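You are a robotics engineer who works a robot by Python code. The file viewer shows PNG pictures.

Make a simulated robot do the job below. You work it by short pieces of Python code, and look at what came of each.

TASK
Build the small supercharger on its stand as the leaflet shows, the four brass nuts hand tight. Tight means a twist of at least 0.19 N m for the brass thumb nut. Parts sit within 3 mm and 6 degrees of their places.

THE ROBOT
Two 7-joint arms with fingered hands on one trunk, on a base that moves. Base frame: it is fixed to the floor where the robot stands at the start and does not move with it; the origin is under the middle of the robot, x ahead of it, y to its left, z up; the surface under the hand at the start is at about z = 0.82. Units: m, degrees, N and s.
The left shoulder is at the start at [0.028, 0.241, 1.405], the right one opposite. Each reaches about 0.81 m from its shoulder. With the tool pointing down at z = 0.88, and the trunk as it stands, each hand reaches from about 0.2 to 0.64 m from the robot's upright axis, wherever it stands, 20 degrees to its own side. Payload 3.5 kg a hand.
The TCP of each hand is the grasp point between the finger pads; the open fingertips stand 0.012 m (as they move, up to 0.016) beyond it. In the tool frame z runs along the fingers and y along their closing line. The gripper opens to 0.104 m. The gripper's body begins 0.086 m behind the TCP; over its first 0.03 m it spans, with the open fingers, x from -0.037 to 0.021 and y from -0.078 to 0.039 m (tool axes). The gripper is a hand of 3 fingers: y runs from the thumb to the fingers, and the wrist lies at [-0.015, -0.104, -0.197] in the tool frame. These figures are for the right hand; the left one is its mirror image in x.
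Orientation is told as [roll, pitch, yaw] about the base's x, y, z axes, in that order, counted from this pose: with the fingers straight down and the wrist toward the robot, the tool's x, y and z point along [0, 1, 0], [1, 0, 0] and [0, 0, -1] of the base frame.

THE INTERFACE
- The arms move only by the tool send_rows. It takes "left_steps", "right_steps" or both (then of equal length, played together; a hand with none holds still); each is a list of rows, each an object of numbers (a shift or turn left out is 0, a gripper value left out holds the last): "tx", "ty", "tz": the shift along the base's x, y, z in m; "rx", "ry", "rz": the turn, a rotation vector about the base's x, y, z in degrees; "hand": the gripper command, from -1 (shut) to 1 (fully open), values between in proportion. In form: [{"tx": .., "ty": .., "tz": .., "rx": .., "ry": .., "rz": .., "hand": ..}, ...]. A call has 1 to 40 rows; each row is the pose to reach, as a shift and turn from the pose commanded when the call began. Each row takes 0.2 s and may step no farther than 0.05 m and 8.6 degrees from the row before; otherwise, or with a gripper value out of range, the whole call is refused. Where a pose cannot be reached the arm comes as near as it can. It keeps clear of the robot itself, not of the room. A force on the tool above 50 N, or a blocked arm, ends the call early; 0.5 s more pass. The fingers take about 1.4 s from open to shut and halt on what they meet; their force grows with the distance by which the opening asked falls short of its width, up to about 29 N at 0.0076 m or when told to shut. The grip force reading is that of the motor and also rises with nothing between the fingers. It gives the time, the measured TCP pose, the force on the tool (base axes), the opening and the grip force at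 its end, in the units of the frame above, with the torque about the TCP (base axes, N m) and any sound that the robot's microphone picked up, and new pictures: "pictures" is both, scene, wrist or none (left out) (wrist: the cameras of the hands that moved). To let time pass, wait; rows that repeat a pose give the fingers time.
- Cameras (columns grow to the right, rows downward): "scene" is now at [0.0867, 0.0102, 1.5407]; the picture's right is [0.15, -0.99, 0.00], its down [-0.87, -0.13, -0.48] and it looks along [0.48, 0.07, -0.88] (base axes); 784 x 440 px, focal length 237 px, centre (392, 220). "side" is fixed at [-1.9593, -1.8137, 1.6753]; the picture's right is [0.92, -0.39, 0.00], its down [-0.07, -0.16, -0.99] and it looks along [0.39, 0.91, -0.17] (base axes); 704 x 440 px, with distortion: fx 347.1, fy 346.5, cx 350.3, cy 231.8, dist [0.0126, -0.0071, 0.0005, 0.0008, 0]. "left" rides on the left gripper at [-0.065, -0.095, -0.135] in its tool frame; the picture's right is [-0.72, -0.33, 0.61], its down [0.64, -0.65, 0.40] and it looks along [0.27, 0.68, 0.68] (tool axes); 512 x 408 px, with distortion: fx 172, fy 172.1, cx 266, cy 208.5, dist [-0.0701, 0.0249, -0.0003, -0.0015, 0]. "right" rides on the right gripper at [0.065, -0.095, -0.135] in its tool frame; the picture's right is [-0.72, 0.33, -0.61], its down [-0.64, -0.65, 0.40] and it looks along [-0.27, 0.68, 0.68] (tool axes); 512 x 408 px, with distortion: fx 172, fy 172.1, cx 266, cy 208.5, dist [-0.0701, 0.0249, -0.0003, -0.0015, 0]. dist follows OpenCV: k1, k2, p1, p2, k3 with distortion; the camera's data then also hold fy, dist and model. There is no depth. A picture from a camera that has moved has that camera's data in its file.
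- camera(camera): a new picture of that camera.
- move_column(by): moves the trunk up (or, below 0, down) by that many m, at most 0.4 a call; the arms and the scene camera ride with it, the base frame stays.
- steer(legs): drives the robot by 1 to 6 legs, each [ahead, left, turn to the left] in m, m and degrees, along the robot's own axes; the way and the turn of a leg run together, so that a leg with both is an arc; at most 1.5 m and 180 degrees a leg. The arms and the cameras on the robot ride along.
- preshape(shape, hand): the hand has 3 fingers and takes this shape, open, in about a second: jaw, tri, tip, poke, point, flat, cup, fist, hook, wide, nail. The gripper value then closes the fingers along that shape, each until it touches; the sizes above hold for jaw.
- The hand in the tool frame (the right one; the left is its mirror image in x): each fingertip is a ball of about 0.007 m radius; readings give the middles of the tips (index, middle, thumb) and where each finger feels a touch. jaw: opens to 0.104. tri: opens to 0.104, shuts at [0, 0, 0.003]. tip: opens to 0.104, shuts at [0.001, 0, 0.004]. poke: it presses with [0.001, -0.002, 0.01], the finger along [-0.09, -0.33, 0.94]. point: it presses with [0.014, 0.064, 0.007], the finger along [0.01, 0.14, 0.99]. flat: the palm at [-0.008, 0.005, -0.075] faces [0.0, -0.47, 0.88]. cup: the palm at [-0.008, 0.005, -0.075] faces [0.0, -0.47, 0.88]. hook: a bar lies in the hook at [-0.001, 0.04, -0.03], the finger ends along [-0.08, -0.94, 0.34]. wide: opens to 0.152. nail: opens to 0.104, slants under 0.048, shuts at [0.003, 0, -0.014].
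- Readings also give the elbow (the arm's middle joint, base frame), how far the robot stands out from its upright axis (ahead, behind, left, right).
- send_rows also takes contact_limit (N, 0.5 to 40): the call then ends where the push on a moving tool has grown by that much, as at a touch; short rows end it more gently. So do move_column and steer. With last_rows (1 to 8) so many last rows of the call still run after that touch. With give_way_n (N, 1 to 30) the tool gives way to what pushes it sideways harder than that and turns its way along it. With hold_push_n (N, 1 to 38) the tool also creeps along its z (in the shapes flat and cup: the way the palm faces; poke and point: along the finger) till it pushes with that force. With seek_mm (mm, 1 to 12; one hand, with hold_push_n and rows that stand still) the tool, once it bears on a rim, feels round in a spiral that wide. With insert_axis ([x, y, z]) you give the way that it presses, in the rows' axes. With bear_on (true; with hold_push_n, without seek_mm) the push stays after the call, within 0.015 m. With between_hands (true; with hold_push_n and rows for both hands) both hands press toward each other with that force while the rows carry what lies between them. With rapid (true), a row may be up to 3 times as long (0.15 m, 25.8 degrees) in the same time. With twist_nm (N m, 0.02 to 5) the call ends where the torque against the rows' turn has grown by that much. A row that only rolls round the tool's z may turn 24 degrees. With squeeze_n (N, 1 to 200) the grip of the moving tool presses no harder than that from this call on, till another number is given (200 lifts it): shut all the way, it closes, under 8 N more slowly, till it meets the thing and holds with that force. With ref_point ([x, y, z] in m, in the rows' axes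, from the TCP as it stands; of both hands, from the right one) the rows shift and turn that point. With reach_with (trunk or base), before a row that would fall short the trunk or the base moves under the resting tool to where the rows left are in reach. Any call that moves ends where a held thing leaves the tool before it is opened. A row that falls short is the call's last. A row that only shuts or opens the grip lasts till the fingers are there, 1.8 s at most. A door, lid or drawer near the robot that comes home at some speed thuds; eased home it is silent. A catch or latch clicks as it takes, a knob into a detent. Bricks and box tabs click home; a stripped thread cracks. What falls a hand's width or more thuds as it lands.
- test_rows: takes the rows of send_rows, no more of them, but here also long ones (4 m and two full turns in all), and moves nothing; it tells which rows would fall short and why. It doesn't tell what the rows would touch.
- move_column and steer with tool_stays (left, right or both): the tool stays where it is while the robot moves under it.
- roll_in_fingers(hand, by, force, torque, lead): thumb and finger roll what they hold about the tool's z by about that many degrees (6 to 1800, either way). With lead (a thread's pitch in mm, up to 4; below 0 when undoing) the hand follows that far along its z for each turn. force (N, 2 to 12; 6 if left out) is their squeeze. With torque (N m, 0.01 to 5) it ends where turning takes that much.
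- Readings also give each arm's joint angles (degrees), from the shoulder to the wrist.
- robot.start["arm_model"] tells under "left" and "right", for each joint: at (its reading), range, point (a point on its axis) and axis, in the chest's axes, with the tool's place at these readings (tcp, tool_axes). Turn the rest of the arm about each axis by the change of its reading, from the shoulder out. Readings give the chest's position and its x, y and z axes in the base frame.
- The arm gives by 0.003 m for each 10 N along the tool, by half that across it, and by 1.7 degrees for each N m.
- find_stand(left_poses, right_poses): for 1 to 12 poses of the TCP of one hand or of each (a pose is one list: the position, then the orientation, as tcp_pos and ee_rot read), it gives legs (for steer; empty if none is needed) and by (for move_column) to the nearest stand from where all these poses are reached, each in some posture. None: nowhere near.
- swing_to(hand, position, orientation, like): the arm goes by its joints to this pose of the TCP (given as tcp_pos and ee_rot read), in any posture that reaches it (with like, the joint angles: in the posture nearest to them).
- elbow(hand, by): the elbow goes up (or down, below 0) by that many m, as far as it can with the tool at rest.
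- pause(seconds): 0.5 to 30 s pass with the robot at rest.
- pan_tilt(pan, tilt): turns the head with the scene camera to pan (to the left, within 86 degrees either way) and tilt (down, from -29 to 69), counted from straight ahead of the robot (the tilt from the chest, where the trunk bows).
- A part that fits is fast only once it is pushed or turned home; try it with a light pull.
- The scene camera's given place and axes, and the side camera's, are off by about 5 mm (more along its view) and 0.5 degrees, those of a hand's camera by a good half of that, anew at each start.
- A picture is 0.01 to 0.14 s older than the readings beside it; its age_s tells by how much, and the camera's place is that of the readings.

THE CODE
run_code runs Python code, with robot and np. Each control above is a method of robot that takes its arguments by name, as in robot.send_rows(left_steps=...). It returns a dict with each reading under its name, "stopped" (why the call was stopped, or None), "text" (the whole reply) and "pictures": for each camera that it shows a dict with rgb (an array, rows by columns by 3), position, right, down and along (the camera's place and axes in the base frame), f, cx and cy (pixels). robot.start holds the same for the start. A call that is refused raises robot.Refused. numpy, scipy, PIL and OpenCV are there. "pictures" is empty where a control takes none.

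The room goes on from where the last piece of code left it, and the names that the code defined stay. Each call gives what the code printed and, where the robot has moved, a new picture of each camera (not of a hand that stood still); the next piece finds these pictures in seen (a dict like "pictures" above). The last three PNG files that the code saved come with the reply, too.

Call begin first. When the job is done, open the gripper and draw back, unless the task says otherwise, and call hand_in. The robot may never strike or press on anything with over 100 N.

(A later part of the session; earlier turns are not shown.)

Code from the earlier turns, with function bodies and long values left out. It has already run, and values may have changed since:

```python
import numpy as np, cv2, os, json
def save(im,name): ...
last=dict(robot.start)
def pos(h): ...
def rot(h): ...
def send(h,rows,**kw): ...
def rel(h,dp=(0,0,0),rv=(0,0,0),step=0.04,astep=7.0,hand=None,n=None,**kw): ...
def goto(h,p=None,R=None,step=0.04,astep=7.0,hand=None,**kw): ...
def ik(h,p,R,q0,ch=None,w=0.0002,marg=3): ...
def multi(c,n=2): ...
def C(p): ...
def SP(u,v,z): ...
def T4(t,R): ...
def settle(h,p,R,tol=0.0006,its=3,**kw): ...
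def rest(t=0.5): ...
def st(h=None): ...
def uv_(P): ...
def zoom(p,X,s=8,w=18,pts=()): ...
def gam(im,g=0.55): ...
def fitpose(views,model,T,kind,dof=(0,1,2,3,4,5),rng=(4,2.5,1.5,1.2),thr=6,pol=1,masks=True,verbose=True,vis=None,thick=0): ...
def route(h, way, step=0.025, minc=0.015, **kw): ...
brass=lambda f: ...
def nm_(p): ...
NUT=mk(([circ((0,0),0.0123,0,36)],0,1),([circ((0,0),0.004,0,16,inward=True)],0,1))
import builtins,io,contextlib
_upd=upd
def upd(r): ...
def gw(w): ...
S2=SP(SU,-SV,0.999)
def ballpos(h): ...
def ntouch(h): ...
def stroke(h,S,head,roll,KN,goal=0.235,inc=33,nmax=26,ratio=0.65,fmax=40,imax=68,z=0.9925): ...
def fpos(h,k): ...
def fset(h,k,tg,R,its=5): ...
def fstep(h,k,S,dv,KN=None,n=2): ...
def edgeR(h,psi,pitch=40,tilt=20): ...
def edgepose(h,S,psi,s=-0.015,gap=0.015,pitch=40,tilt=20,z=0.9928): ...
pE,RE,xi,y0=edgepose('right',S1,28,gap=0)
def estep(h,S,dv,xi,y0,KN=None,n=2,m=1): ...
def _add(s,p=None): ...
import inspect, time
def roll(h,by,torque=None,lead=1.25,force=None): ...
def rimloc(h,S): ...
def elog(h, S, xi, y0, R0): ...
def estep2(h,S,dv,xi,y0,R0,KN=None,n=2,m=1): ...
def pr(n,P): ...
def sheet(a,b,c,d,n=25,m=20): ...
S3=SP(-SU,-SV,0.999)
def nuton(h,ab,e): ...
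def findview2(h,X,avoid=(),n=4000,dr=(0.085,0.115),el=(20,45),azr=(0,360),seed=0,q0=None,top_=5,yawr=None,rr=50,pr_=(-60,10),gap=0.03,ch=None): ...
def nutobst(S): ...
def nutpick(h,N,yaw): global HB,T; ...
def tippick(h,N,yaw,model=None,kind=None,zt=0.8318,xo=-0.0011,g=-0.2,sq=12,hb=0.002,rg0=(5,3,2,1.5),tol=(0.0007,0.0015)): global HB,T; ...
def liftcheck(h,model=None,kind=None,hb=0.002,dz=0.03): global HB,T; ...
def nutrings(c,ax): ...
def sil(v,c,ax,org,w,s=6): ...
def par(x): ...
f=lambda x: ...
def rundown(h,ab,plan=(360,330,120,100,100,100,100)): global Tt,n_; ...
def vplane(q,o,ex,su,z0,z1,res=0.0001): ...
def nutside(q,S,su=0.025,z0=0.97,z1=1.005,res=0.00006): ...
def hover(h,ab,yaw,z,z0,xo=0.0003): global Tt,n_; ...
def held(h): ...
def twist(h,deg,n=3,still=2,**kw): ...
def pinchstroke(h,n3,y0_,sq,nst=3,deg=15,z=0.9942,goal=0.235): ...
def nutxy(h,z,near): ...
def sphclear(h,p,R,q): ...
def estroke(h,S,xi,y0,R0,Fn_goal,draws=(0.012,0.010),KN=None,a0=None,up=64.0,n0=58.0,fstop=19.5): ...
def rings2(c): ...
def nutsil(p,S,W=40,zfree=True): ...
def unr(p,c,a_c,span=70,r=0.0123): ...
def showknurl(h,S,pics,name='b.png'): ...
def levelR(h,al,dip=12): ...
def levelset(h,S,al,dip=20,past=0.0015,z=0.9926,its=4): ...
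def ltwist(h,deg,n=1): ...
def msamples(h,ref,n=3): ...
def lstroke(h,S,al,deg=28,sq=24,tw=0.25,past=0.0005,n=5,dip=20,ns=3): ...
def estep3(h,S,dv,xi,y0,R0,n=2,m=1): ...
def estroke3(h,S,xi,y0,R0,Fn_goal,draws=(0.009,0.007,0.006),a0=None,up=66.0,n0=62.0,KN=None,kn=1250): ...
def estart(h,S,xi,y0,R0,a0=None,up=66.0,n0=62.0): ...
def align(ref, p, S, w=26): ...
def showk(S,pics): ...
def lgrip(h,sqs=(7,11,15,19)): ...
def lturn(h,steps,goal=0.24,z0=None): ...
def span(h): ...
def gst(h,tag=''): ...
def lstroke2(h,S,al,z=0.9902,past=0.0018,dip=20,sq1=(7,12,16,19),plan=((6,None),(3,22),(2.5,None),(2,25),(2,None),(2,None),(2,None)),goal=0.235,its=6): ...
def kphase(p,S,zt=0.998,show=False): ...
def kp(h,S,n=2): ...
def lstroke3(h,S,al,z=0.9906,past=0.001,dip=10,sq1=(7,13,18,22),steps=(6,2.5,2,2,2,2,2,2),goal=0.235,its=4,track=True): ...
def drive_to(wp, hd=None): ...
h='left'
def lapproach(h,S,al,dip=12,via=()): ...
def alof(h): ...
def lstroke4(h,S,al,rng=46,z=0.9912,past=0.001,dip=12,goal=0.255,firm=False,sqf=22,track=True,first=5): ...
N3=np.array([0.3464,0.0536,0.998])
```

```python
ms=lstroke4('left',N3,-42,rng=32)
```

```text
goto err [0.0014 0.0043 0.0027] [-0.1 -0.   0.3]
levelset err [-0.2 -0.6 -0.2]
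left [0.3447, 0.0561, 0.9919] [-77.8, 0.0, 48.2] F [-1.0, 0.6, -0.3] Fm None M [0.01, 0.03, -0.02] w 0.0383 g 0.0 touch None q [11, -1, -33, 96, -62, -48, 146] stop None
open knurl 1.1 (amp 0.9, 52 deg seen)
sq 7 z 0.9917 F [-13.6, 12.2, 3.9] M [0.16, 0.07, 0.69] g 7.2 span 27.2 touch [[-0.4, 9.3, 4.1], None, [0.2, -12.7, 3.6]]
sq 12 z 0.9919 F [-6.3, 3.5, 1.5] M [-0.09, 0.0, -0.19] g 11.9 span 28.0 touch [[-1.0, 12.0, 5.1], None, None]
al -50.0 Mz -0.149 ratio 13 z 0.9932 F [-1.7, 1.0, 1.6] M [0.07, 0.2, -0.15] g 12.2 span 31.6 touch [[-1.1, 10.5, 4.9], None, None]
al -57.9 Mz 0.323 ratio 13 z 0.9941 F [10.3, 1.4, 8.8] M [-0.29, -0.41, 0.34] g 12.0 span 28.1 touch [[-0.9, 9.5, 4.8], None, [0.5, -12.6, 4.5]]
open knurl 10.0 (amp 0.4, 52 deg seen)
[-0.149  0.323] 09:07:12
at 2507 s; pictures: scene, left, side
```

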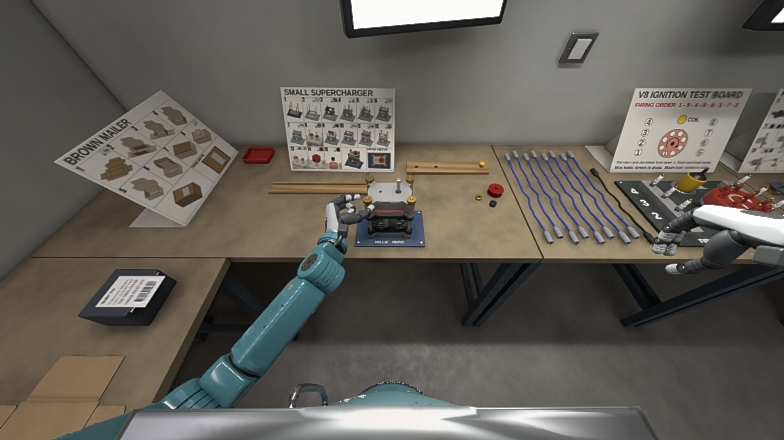

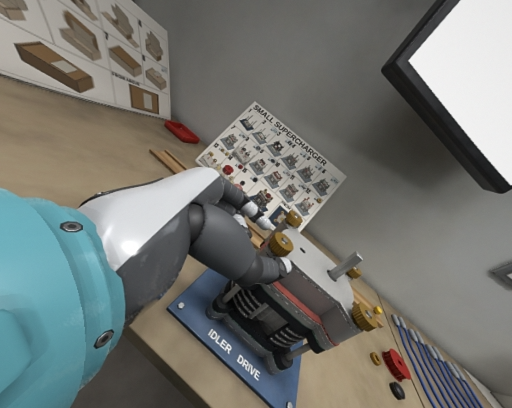

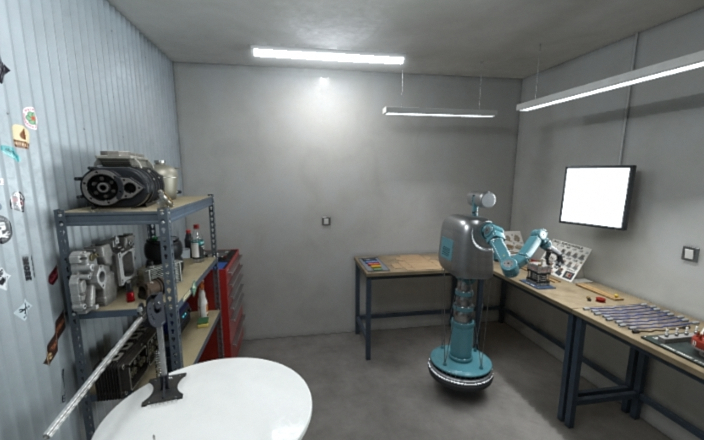

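```python
h='left'
rel(h,-rot(h)[:,2]*0.055+[0,0,0.006],step=0.015);upd(robot.preshape(shape='jaw',hand=h));send(h,[{'hand':gw(0.022)}]*2)
for psi in(-10,-3,5):
    p,R,_,_=edgepose(h,S3,psi,s=-0.015,gap=0);q,e=ik(h,p,R,[10,0,-30,100,-50,-40,60]);print(psi,q.round(),round(e,4),sphclear(h,p,R,q))
pL,RL,xL,yL=edgepose(h,S3,0,s=0.002,gap=0.05)
ok=route(h,[(pL-yL*0.03+[0,0,0.04],levelR(h,-35,35)),(pL,RL)],step=0.025,minc=0.02);st(h)
if ok:
    settle(h,edgepose(h,S3,0,s=0.002,gap=0.018)[0],RL,tol=0.002,its=1,step=0.01);print(elog(h,S3,xL,yL,RL))
    q=C(multi(h,3));save(gam(zoom(q,np.r_[S3[:2],0.99],s=8,w=60,pts=NUT[0]+np.r_[S3[:2],0.998]),0.7),'a.png')
```

```text
-10 [ 24.   2. -32.  81. -52. -43.  45.] 0.0 [ 24  28  15  15  -5  11  11  42  80  70  68  84 137]
-3 [ 24.  -2. -31.  79. -59. -49.  49.] 0.0 [ 29  33  21  15  -6  12  12  42  80  70  68  84 135]
5 [ 24.  -6. -30.  77. -66. -56.  53.] 0.0 [ 36  37  27  15  -5  11  11  42  80  63  68  84 133]
worst (0.04, 'nuts', 4, array([0.391, 0.158, 0.931]))
goto err [ 0.0005 -0.0039 -0.0023] [ 0.1 -0.2  0.2]
goto err [0.0011 0.0019 0.0025] [-0.4  0.2  0. ]
left [0.3898, 0.1558, 0.928] [26.0, -37.2, -16.4] F [0.7, -0.5, -0.9] Fm None M [-0.01, -0.02, -0.01] w 0.0219 g 0.1 touch None q [35, 21, -61, 90, -41, -72, 66] stop None
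[ 72.5045 -45.7774  60.8443]
at 2517 s; pictures: scene, left, side, a.png
```

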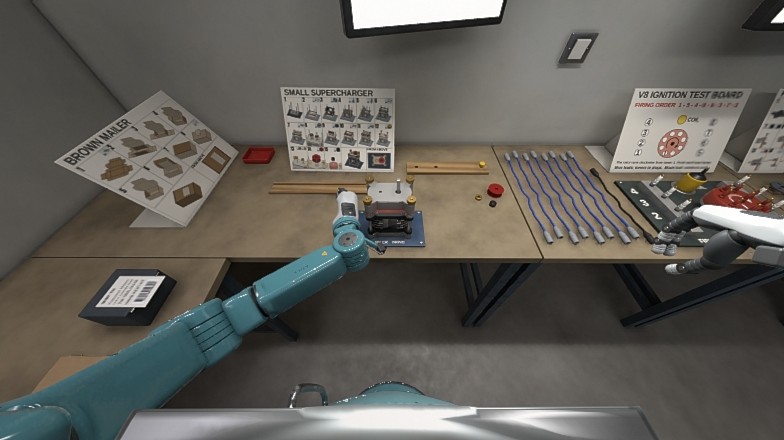

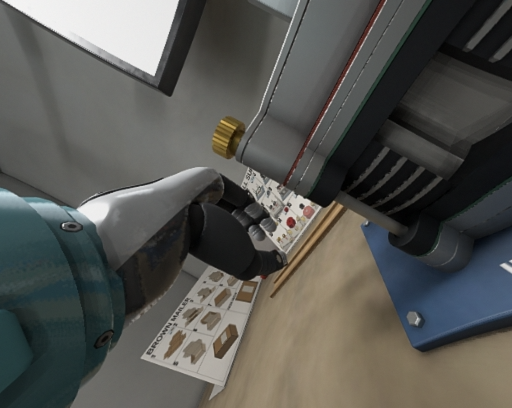

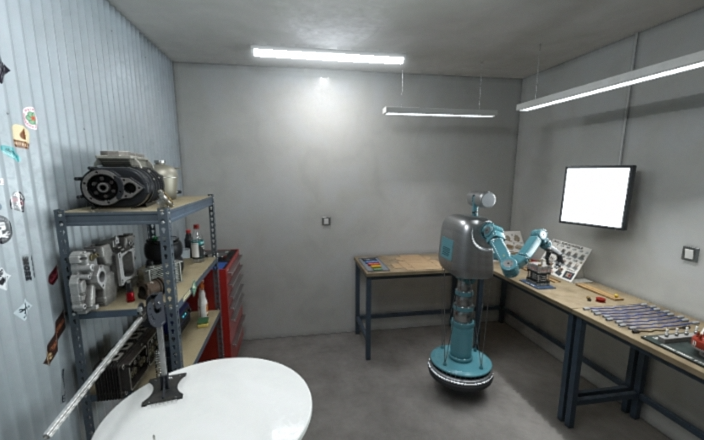

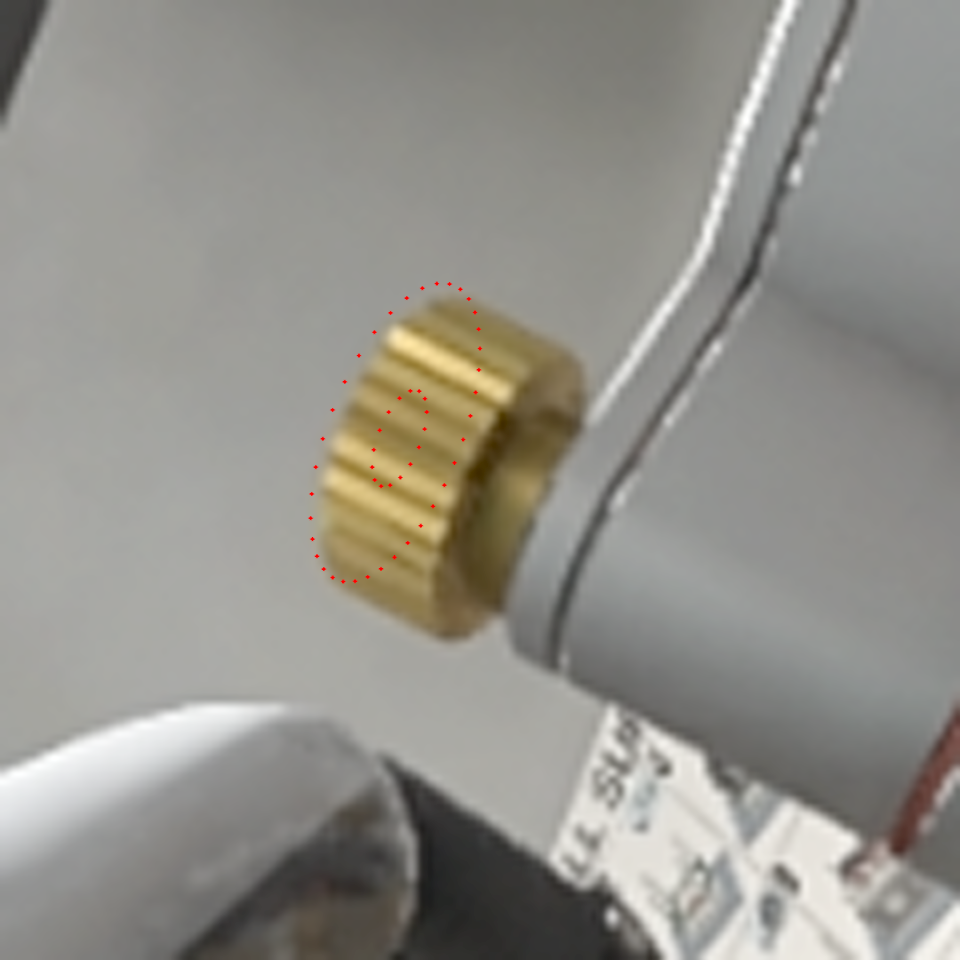

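```python
KP=[]
for k in range(2):
    p0,res=estroke3('left',S3,xL,yL,RL,25,draws=(0.011,0.011));KP.append(p0)
    if last['stopped'] or not res or res[0][1]/max(res[0][0],1)>0.33: break
KP.append(estart('left',S3,xL,yL,RL));showk(S3,KP)
```

```text
start [ 62.3 -45.   66.5] 
Fn 9.3 Ft 0.8 Fz -0.7 |F| 9.3 mu 0.09 tau 0.011 | inst 9.4 0.3 axis [ 55.6 -44.1  67.3] wall 1
Fn 19.9 Ft -1.6 Fz -0.0 |F| 20.0 mu -0.08 tau -0.019 | inst 20.9 -2.4 axis [ 53.3 -46.2  67. ] wall 5
Fn 29.1 Ft 2.9 Fz 0.9 |F| 29.2 mu 0.10 tau 0.036 | inst 31.0 -2.8 axis [ 55.9 -45.1  66.2] wall 14
Fn 25.2 Ft 0.8 Fz 1.0 |F| 25.2 mu 0.03 tau 0.010 | inst 24.4 -1.7 axis [ 54.7 -57.2  67.6] wall 13
Fn 26.9 Ft 15.0 Fz 1.3 |F| 30.8 mu 0.56 tau 0.187 | inst 25.5 13.5 axis [ 54.6 -60.1  67.6] wall 7
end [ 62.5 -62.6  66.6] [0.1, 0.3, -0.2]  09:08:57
start [ 62.9 -44.3  65.3] 
Fn 9.4 Ft 1.2 Fz -0.4 |F| 9.5 mu 0.13 tau 0.015 | inst 15.5 6.4 axis [ 56.9 -43.7  64.5] wall 8
Fn 26.3 Ft 6.2 Fz 2.6 |F| 27.2 mu 0.23 tau 0.077 | inst 28.1 6.4 axis [ 56.6 -44.2  64.4] wall 7
Fn 25.0 Ft 9.5 Fz 0.3 |F| 26.7 mu 0.38 tau 0.119 | inst 24.9 9.9 axis [ 54.9 -53.5  65.7] wall 8
Fn 23.9 Ft 7.2 Fz 0.5 |F| 25.0 mu 0.30 tau 0.090 | inst 25.1 6.5 axis [ 52.7 -63.1  66.4] wall 7
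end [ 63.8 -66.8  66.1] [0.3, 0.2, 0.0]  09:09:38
knurl phase cw [2.3 4.3 5. ]
at 2531 s; pictures: scene, left, side, a.png, b.png
```

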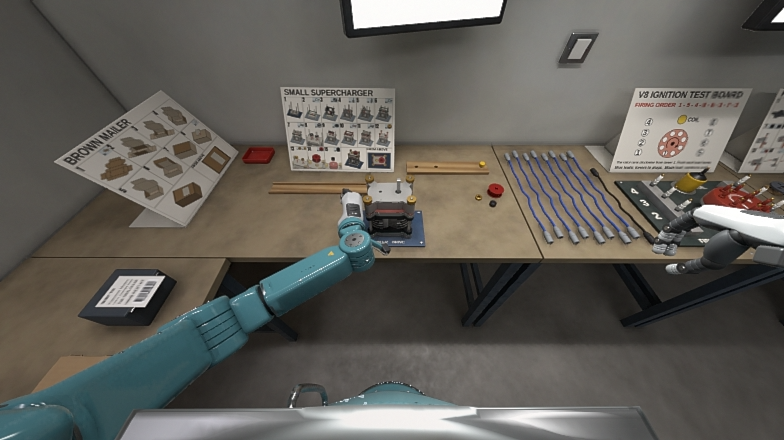

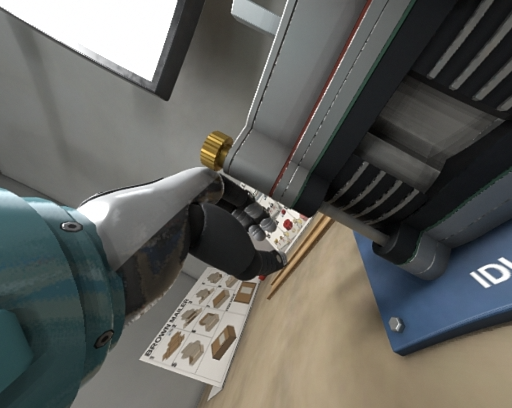

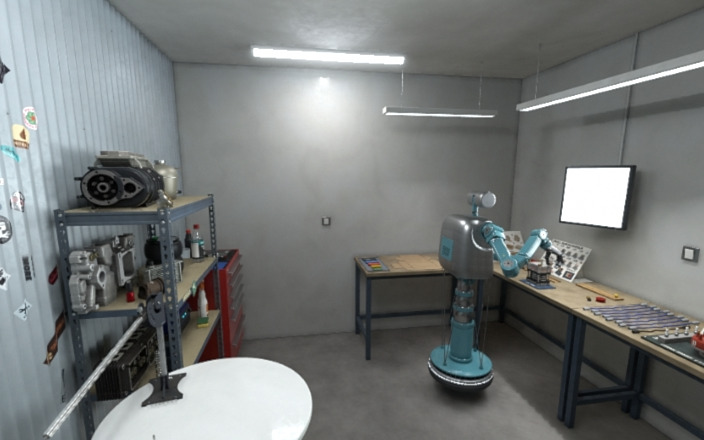

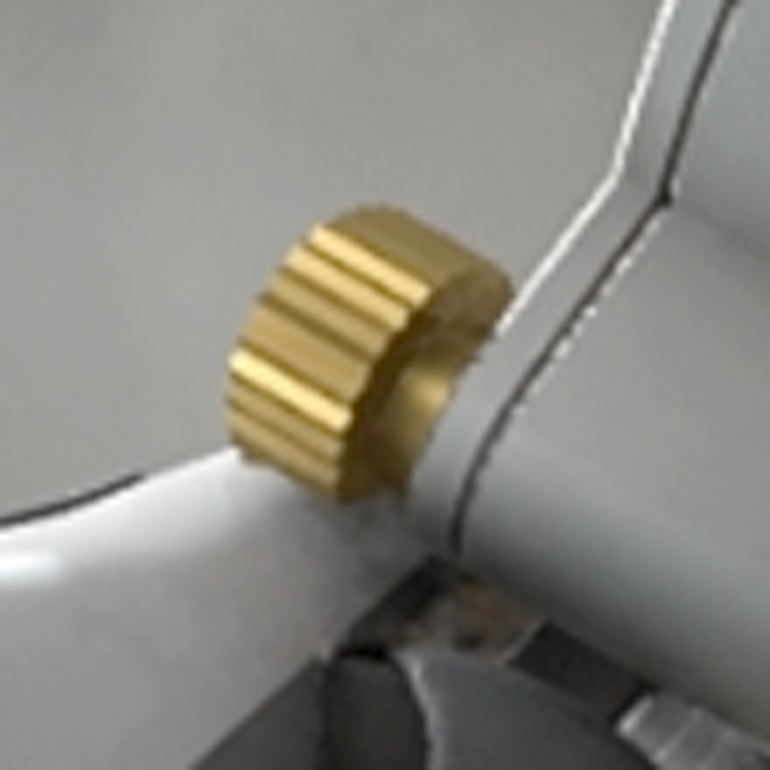

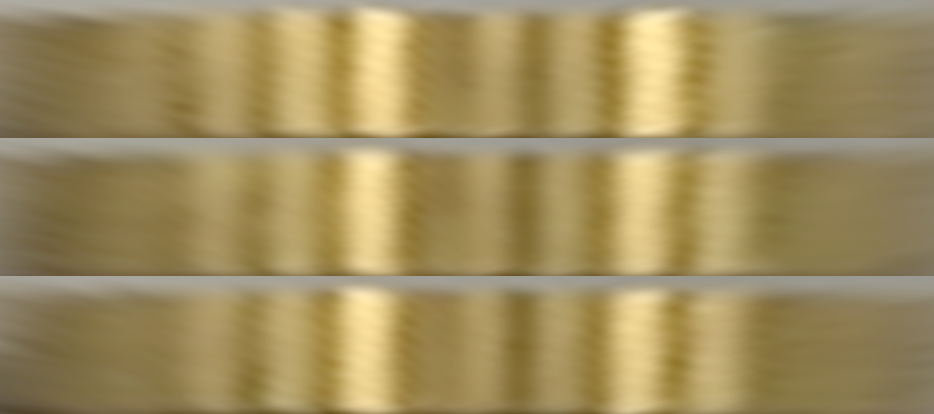

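```python
h='left'
rel(h,-xL*0.045-yL*0.035,step=0.02);upd(robot.preshape(shape='tip',hand=h));send(h,[{'hand':gw(0.038)}]*2)
n3v=lapproach(h,S3,-45,via=[(SP(-0.14,-0.08,0.99),levelR(h,-35,35))])
if n3v is not None: ms=lstroke4(h,N3,-45,rng=28,firm=True,z=0.9908)
```

```text
worst (0.04, 'nuts', 0, array([0.315, 0.085, 1.002]))
goto err [0.0032 0.0007 0.0009] [-0.6  0.1 -0.2]
left [0.3115, 0.0843, 1.0015] [-77.7, -0.5, 45.2] F [0.9, -0.1, -0.6] Fm None M [0.01, 0.01, 0.0] w 0.039 g 0.1 touch None q [11, 14, -43, 108, -54, -57, 148] stop None
pos [0.3466 0.0528 0.998 ] yaw 90.00 tilt(x,y) 0.00 0.00 uv [-57.1 -41.5] n [51] mad 0.29 sd [0.19 0.16]
nominal [0.3459 0.0539 0.999 ]
levelset err [-0.1  1.1 -1.1]
left [0.3437, 0.0545, 0.9923] [-78.2, 0.0, 45.2] F [-0.1, 0.3, -0.3] Fm None M [0.0, -0.04, 0.01] w 0.039 g 0.1 touch None q [17, 8, -43, 97, -55, -54, 152] stop None
open knurl 7.3 (amp 0.9, 52 deg seen)
sq 7 z 0.9926 F [2.0, 0.8, 0.8] M [0.03, 0.0, -0.02] g 7.2 span 32.4 touch [[-0.2, 11.3, 2.9], None, [-0.4, -11.9, 2.7]]
sq 13 z 0.9927 F [2.5, 0.5, 0.6] M [0.0, -0.01, -0.04] g 13.2 span 31.4 touch [[-0.7, 11.3, 3.4], None, [0.6, -13.8, 3.3]]
sq 18 z 0.9915 F [1.0, 0.5, 1.2] M [-0.09, 0.06, 0.0] g 17.6 span 31.1 touch [[-3.2, 10.8, 4.2], None, [-1.3, -13.1, 3.4]]
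sq 22 z 0.9924 F [-2.6, 1.7, -0.6] M [-0.03, 0.06, 0.02] g 22.0 span 32.9 touch [[-2.0, 10.7, 5.3], None, None]
al -49.8 Mz 0.126 ratio 12 z 0.9924 F [-0.2, 3.3, 0.4] M [-0.02, 0.04, 0.13] g 21.7 span 32.9 touch [[-2.4, 10.9, 4.4], None, None]
      knurl 2.1 (amp 0.7, 32 deg seen)
al -52.0 Mz 0.058 ratio 13 z 0.9928 F [1.5, -0.5, 1.7] M [0.02, -0.03, 0.06] g 22.0 span 32.6 touch [[-0.3, 11.5, 4.8], None, None]
      knurl 4.0 (amp 0.6, 32 deg seen)
al -55.8 Mz -0.070 ratio 14 z 0.9931 F [-1.5, 1.6, 1.1] M [0.05, 0.09, -0.07] g 22.3 span 25.9 touch [[-0.2, 12.0, 4.7], None, None]
      knurl 6.7 (amp 1.5, 15 deg seen)
open knurl 1.5 (amp 0.5, 52 deg seen)
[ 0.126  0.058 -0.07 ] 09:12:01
at 2552 s; pictures: scene, left, side, a.png
```

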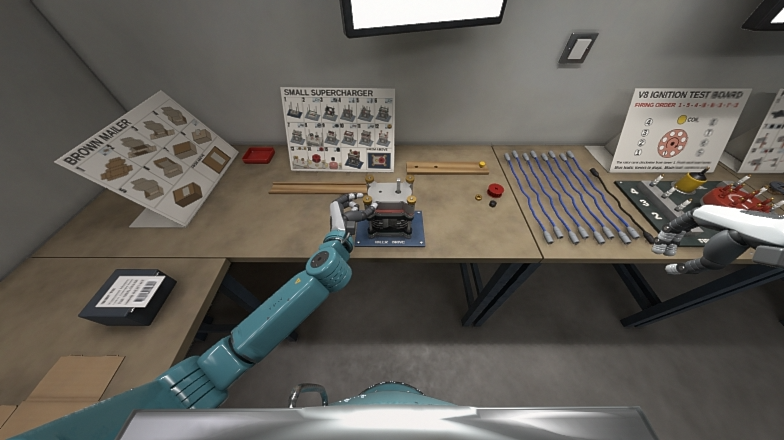

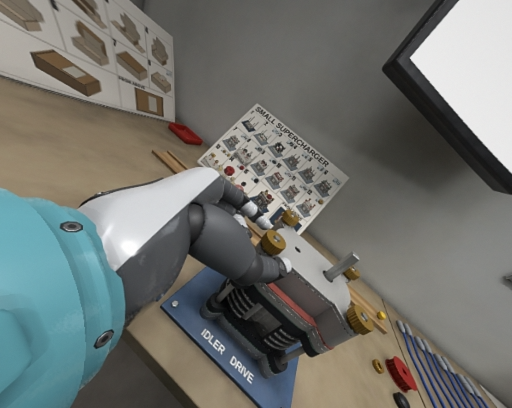

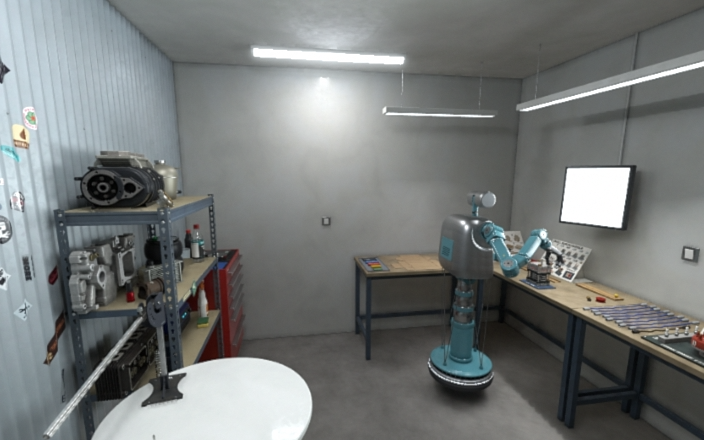

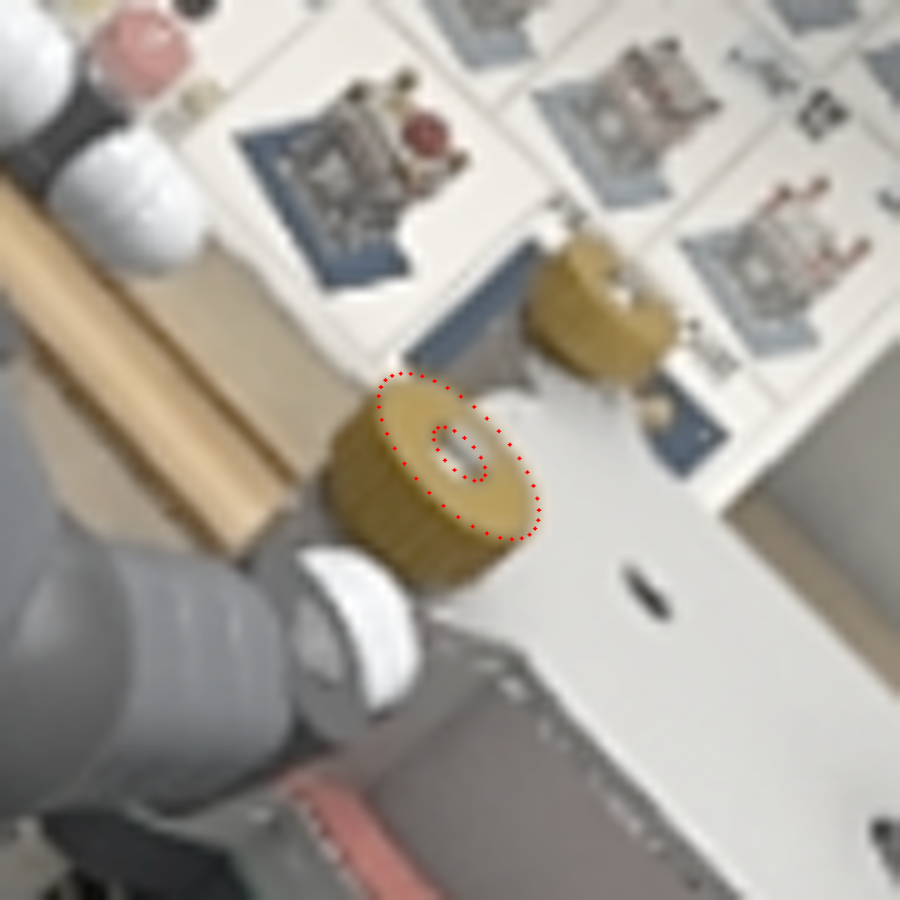

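```python
def lstroke5(h,S,al,rng=30,z=0.9904,past=0.001,dip=10,goal=0.25,sqs=(7,13,18,21),first=4,track=False,small=2):
    ms=[];good=False
    if not levelset(h,S,al,dip=dip,past=past,z=z,its=6): return ms,False
    k0=kp(h,S,3)
    if lgrip(h,sqs) and span(h)>0.0285 and held(h):
        done=0;m=0;miss=0
        while done<rng:
            d=first if not ms else 3 if m<0.10 else small
            ms+=lturn(h,[d]);done+=d;m=np.mean(ms[-2:]);miss=0 if held(h) else miss+1
            if track: print('     ',kp(h,S))
            if span(h)<0.028 or last['stopped'] or np.linalg.norm(last[h+'_wrist_force'])>15 or miss>2: break
            if len(ms)>2 and np.mean(ms[-3:])>goal-0.005 and np.ptp(ms[-3:])<0.09: good=True;break
            if len(ms)>1 and ms[-1]<max(ms)-0.11: break
            if ms[-1]>goal+0.08: break
    send(h,[{'hand':gw(0.037)}]*2);print('open:',k0,'->',kp(h,S,3));print(np.round(ms,3),good,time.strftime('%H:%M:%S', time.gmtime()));return ms,good
for k in range(2):
    ms,good=lstroke5('left',N3,-50)
    if good or last['stopped']: break
```

```text
levelset err [ 0.3 -0.   0.6]
left [0.3452, 0.056, 0.9899] [-80.1, 0.3, 40.0] F [-0.8, -0.2, 0.0] Fm None M [0.02, 0.0, 0.02] w 0.0383 g 0.1 touch None q [16, 11, -41, 98, -53, -46, 153] stop None
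sq 7 z 0.9926 F [-10.6, 14.2, 5.0] M [-0.05, -0.07, 0.14] g 7.0 span 30.4 touch [[-1.0, 10.3, 5.0], None, [0.0, -13.1, 3.7]]
sq 13 z 0.9942 F [-4.3, 8.8, 4.4] M [0.0, 0.01, -0.07] g 12.7 span 26.7 touch [[-0.1, 10.0, 4.5], None, [-0.5, -13.4, 4.1]]
open: knurl 1.5 (amp 0.9, 52 deg seen) -> knurl 7.2 (amp 0.3, 52 deg seen)
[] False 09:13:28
levelset err [-1.1 -1.   0.3]
left [0.345, 0.0575, 0.9904] [-80.0, -0.3, 40.3] F [0.0, -0.6, 0.4] Fm None M [0.03, -0.01, -0.04] w 0.0372 g 0.1 touch None q [16, 11, -41, 97, -54, -45, 153] stop None
sq 7 z 0.9919 F [-0.5, 2.4, 1.9] M [0.03, 0.11, -0.19] g 7.2 span 28.6 touch []
sq 13 z 0.9922 F [-13.9, 15.4, 7.2] M [-0.1, -0.09, 0.11] g 13.1 span 27.0 touch [[-2.1, 10.1, 5.0], None, [0.4, -13.0, 4.0]]
open: knurl 5.4 (amp 0.2, 52 deg seen) -> knurl 3.3 (amp 0.2, 52 deg seen)
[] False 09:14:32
at 2568 s; pictures: scene, left, side
```

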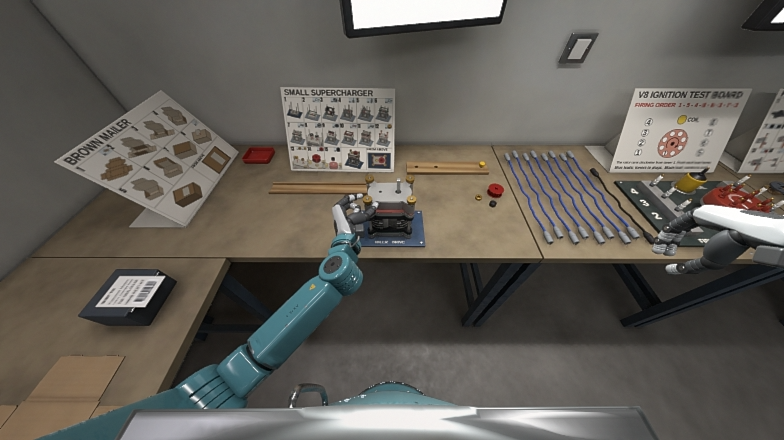

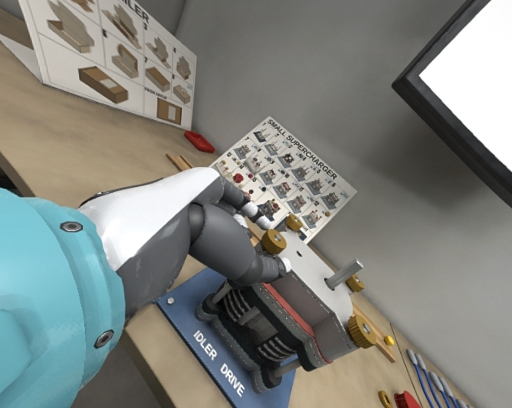

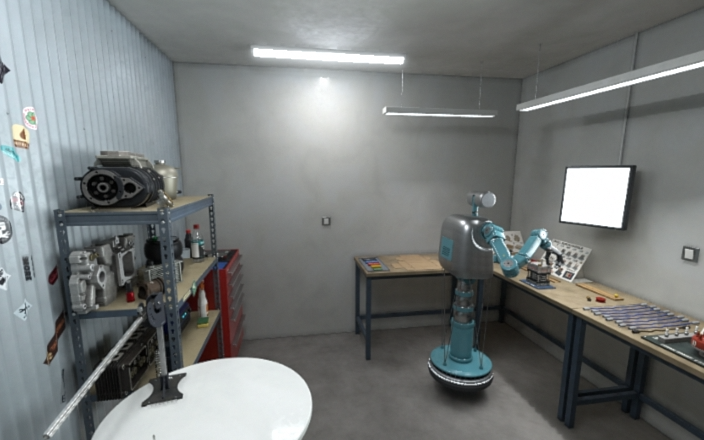

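```python
rest(2)
ms,good=lstroke5('left',N3,-55,z=0.9922,dip=12,sqs=(6,11,16,20),track=False)
```

```text
levelset err [-0.3 -0.2  0.1]
left [0.3461, 0.0561, 0.9921] [-77.8, -0.1, 34.9] F [-0.7, -0.2, 0.1] Fm None M [-0.04, -0.01, 0.01] w 0.0363 g 0.1 touch None q [17, 15, -42, 100, -44, -43, 147] stop None
sq 6 z 0.9933 F [-5.4, 12.5, 4.6] M [0.0, -0.05, 0.04] g 5.5 span 29.1 touch []
sq 11 z 0.9971 F [0.9, 4.9, 5.3] M [0.15, 0.24, -0.21] g 11.1 span 25.7 touch []
open: knurl 3.2 (amp 0.5, 52 deg seen) -> knurl 9.9 (amp 1.6, 18 deg seen)
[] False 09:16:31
at 2579 s; pictures: scene, left, side
```

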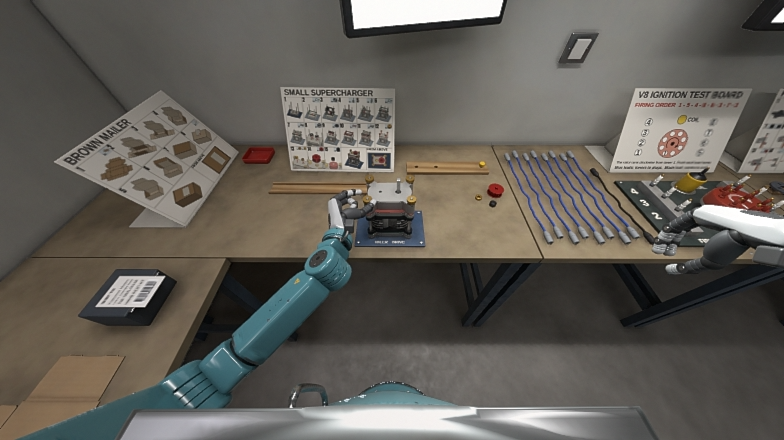

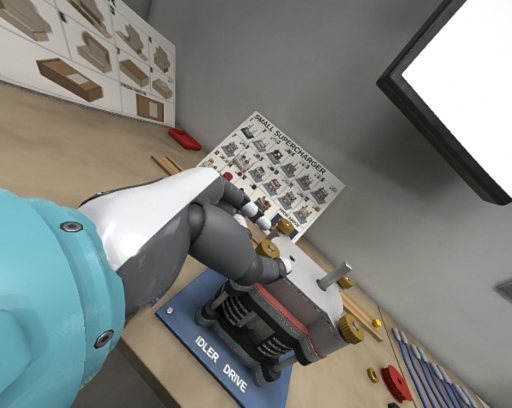

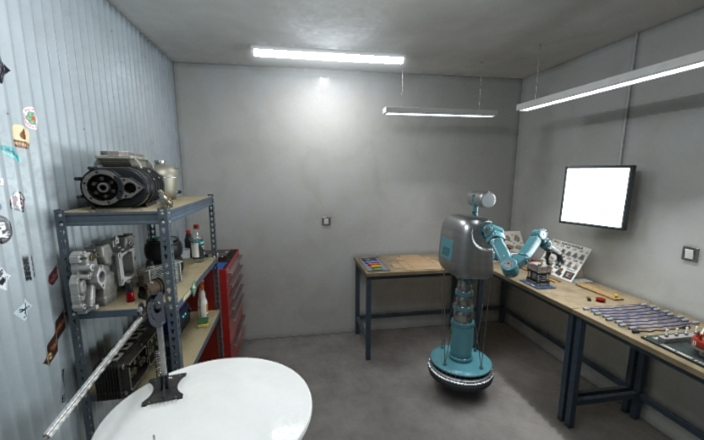

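```python
def to_edge(h,S,psi,via_al):
    global pE,RE_,xE,yE
    rel(h,-rot(h)[:,2]*0.055+[0,0,0.006],step=0.018);upd(robot.preshape(shape='jaw',hand=h));send(h,[{'hand':gw(0.022)}]*2)
    pE,RE_,xE,yE=edgepose(h,S,psi,s=0.002 if h=='left' else -0.015,gap=0.05)
    ok=route(h,[(pE-yE*0.03+[0,0,0.04],levelR(h,via_al,35)),(pE,RE_)],step=0.03,minc=0.02)
    if ok: goto(h,pE+xE*0.032,RE_,step=0.016)
    return ok
def to_level(h,S,al,via_al,dip=12):
    rel(h,-xE*0.045-yE*0.035,step=0.025);upd(robot.preshape(shape='tip',hand=h));send(h,[{'hand':gw(0.038)}]*2)
    R=levelR(h,al,dip)
    return route(h,[(np.r_[S[:2],0.995]-xE*0.085-yE*0.03,levelR(h,via_al,35)),(np.r_[S[:2],0.993]-R[:,2]*0.045,R)],step=0.03,minc=0.02)
h='left'
if to_edge(h,S3,0,-35):
    KP=[]
    for k in range(2):
        p0,res=estroke3(h,S3,xE,yE,RE_,30,draws=(0.009,0.007,0.005));KP.append(p0)
        if last['stopped'] or not res or res[1][1]/max(res[1][0],1)>0.3: break
    KP.append(estart(h,S3,xE,yE,RE_));showk(S3,KP)
```

```text
worst (0.04, 'nuts', 4, array([0.391, 0.158, 0.931]))
goto err [ 0.0046 -0.0016  0.0015] [-0.1 -0.7 -0.2]
start [ 62.9 -44.4  65.6] 
Fn 6.9 Ft 0.2 Fz -0.2 |F| 6.9 mu 0.03 tau 0.003 | inst 10.0 0.4 axis [ 55.3 -45.2  65.8] wall 7
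Fn 22.3 Ft 5.3 Fz 1.2 |F| 23.0 mu 0.24 tau 0.066 | inst 18.6 4.5 axis [ 55.5 -43.4  64.8] wall 17
Fn 29.9 Ft 10.0 Fz 1.0 |F| 31.5 mu 0.33 tau 0.125 | inst 25.5 7.8 axis [ 54.3 -41.3  63.1] wall 19
Fn 28.1 Ft 5.4 Fz 1.4 |F| 28.7 mu 0.19 tau 0.067 | inst 38.4 11.9 axis [ 54.7 -52.2  64.5] wall 19
Fn 29.5 Ft 4.0 Fz 0.7 |F| 29.8 mu 0.13 tau 0.050 | inst 16.3 -2.9 axis [ 52.7 -60.9  66.4] wall 24
Fn 30.8 Ft 15.3 Fz 2.0 |F| 34.4 mu 0.50 tau 0.191 | inst 41.8 26.0 axis [ 53.7 -58.2  64.3] wall 14
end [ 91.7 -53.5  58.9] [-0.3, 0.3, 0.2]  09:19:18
start [ 62.5 -44.4  67.2] 
Fn 9.3 Ft 1.4 Fz -0.8 |F| 9.5 mu 0.15 tau 0.017 | inst 14.7 4.6 axis [ 56.3 -44.6  64.6] wall 7
Fn 28.3 Ft 9.8 Fz 1.2 |F| 29.9 mu 0.35 tau 0.123 | inst 24.3 7.4 axis [ 56.1 -41.   65.4] wall 15
>> stops so far: 2, the hardest at 61 N | stopped in row 2 (left hand): the force on the tool passed its limit at 61 N (the readings are from after the stop); the commanded pose is now the measured one
STOPPED: stopped in row 2 (left hand): the force on the tool passed its limit at 61 N (the readings are from after the stop); the commanded pose is now the measured one
Traceback (most recent call last):
  File "code348", line 16, in <module>
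    p0,res=estroke3(h,S3,xE,yE,RE_,30,draws=(0.009,0.007,0.005));KP.append(p0)
           ~~~~~~~~^^^^^^^^^^^^^^^^^^^^^^^^^^^^^^^^^^^^^^^^^^^^^
  File "code325", line 33, in estroke3
    Fn,Ft,Fz,dev=estep3(h,S,dv,xi,y0,R0);tot+=nn*(dv@nn);res.append((Fn,Ft))
                 ~~~~~~^^^^^^^^^^^^^^^^^
  File "code325", line 10, in estep3
    F=np.array(last[h+'_mean force']);Fi=np.array(last[h+'_wrist_force'])
               ~~~~^^^^^^^^^^^^^^^^^
KeyError: 'left_mean force'
at 2606 s; hardest force stop 61 N; pictures: scene, left, side, a.png
```

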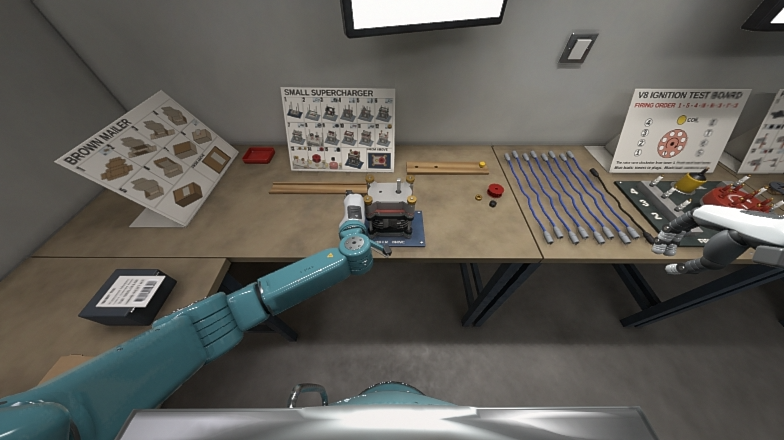

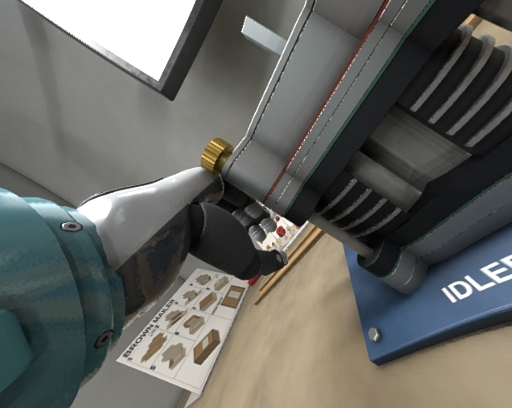

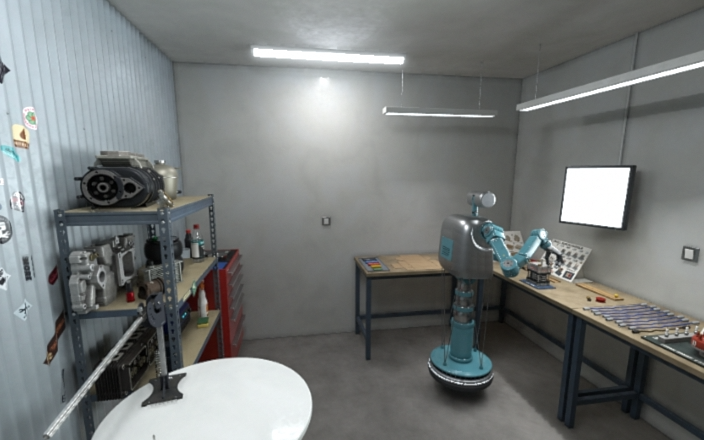

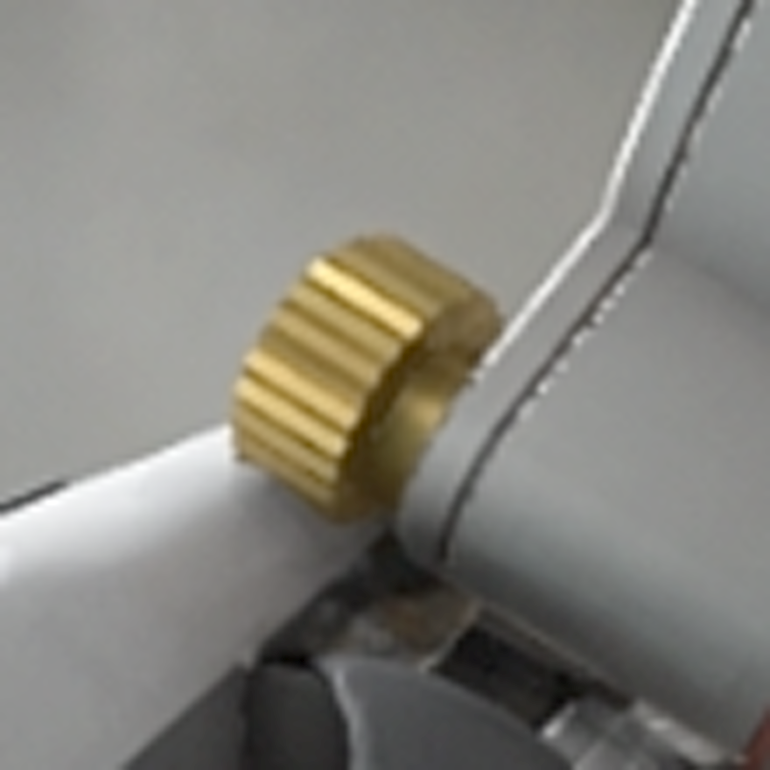

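```python
h='left';st(h)
rel(h,-xE*0.015,step=0.03);st(h);print(elog(h,S3,xE,yE,RE_))
KP.append(estart(h,S3,xE,yE,RE_));showk(S3,KP)
src=inspect.getsource(estep3).replace("F=np.array(last[h+'_mean force']);","F=np.array(last.get(h+'_mean force',last[h+'_wrist_force']));");exec(src)
```

```text
left [0.3896, 0.1032, 0.9224] [19.4, -39.0, -14.9] F [-3.1, 8.7, -0.1] Fm None M [-0.59, -0.18, -0.45] w 0.0221 g 0.0 touch None q [39, 16, -66, 83, -41, -71, 74] stop stopped in row 2 (left hand): the force on the tool passed its limit at 61 N (the readings are from after the stop); the commanded pose is now the measured one
>> stops so far: 2, the hardest at 61 N
left [0.3885, 0.116, 0.9229] [21.3, -38.7, -15.4] F [0.2, -0.2, 0.2] Fm None M [-0.02, -0.04, 0.04] w 0.0221 g 0.0 touch None q [39, 17, -66, 85, -41, -72, 73] stop None
[ 67.7182 -39.7556  66.5217]
>> stops so far: 2, the hardest at 61 N
>> stops so far: 2, the hardest at 61 N
>> stops so far: 2, the hardest at 61 N
>> stops so far: 2, the hardest at 61 N
knurl phase cw [10.9  8.3]
at 2609 s; pictures: scene, left, side, b.png
```

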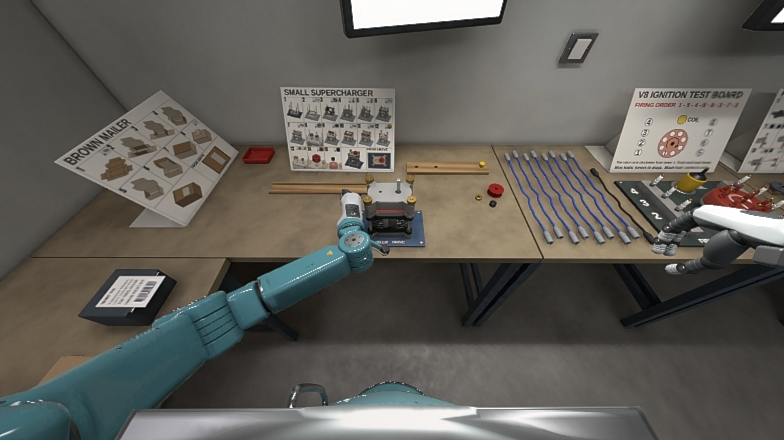

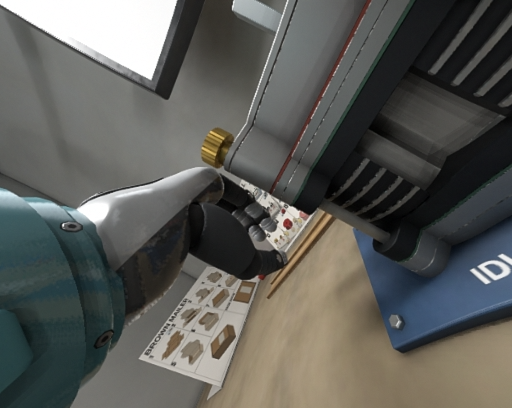

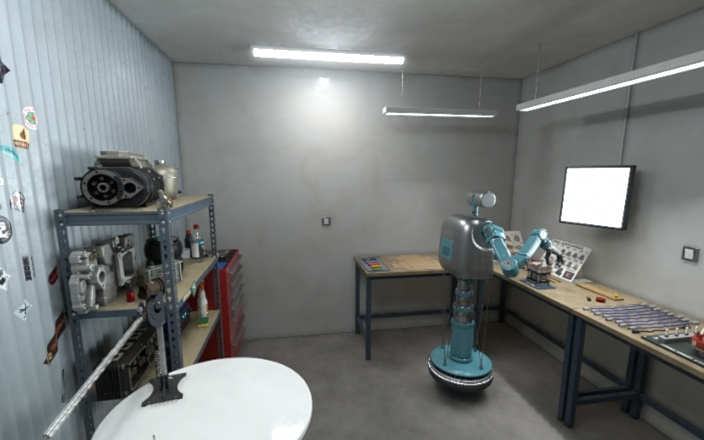

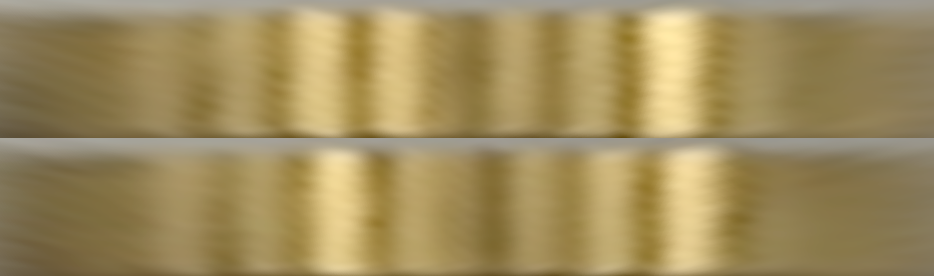

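```python
_upd0=_upd
def upd(r):
    b=io.StringIO()
    with contextlib.redirect_stdout(b): out=_upd(r)
    s=b.getvalue().replace('stops so far: 2, the hardest at 61 N','').strip()
    if s not in('>>',''): print(s)
    return out
h='left'
for k in range(2):
    p0,res=estroke3(h,S3,xE,yE,RE_,20,draws=(0.013,0.008),up=65.5,kn=1500);KP.append(estart(h,S3,xE,yE,RE_))
    if last['stopped']: break
showk(S3,KP)
```

```text
start [ 62.6 -44.6  66.6] 
Fn 7.6 Ft 2.3 Fz -0.4 |F| 7.9 mu 0.31 tau 0.029 | inst 4.4 -0.2 axis [ 57.1 -43.5  66.8] wall 5
Fn 18.7 Ft 5.9 Fz 0.4 |F| 19.6 mu 0.31 tau 0.073 | inst 26.7 13.0 axis [ 56.6 -41.7  65. ] wall 19
Fn 22.4 Ft 15.9 Fz 1.0 |F| 27.5 mu 0.71 tau 0.198 | inst 11.9 0.8 axis [ 53.9 -50.   65.6] wall 20
Fn 18.5 Ft 13.4 Fz 1.1 |F| 22.9 mu 0.72 tau 0.167 | inst 9.6 2.4 axis [ 53.6 -58.   65.7] wall 19
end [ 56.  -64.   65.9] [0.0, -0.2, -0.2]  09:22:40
start [ 62.  -45.   65.7] 
Fn 8.2 Ft 3.0 Fz -0.2 |F| 8.8 mu 0.37 tau 0.038 | inst 8.6 3.6 axis [ 56.  -45.   67.4] wall 9
Fn 19.1 Ft 4.3 Fz -1.3 |F| 19.6 mu 0.23 tau 0.054 | inst 14.1 1.2 axis [ 55.7 -43.   66.6] wall 14
Fn 21.3 Ft 15.0 Fz 1.3 |F| 26.0 mu 0.70 tau 0.187 | inst 12.6 4.8 axis [ 55.  -50.9  66.7] wall 19
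Fn 19.6 Ft 14.2 Fz 1.5 |F| 24.3 mu 0.73 tau 0.178 | inst 12.2 4.7 axis [ 53.3 -57.   66.9] wall 17
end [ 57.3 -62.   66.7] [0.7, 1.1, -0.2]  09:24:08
knurl phase cw [10.9  8.3  9.2  8.6]
at 2629 s; pictures: scene, side, a.png, b.png
```

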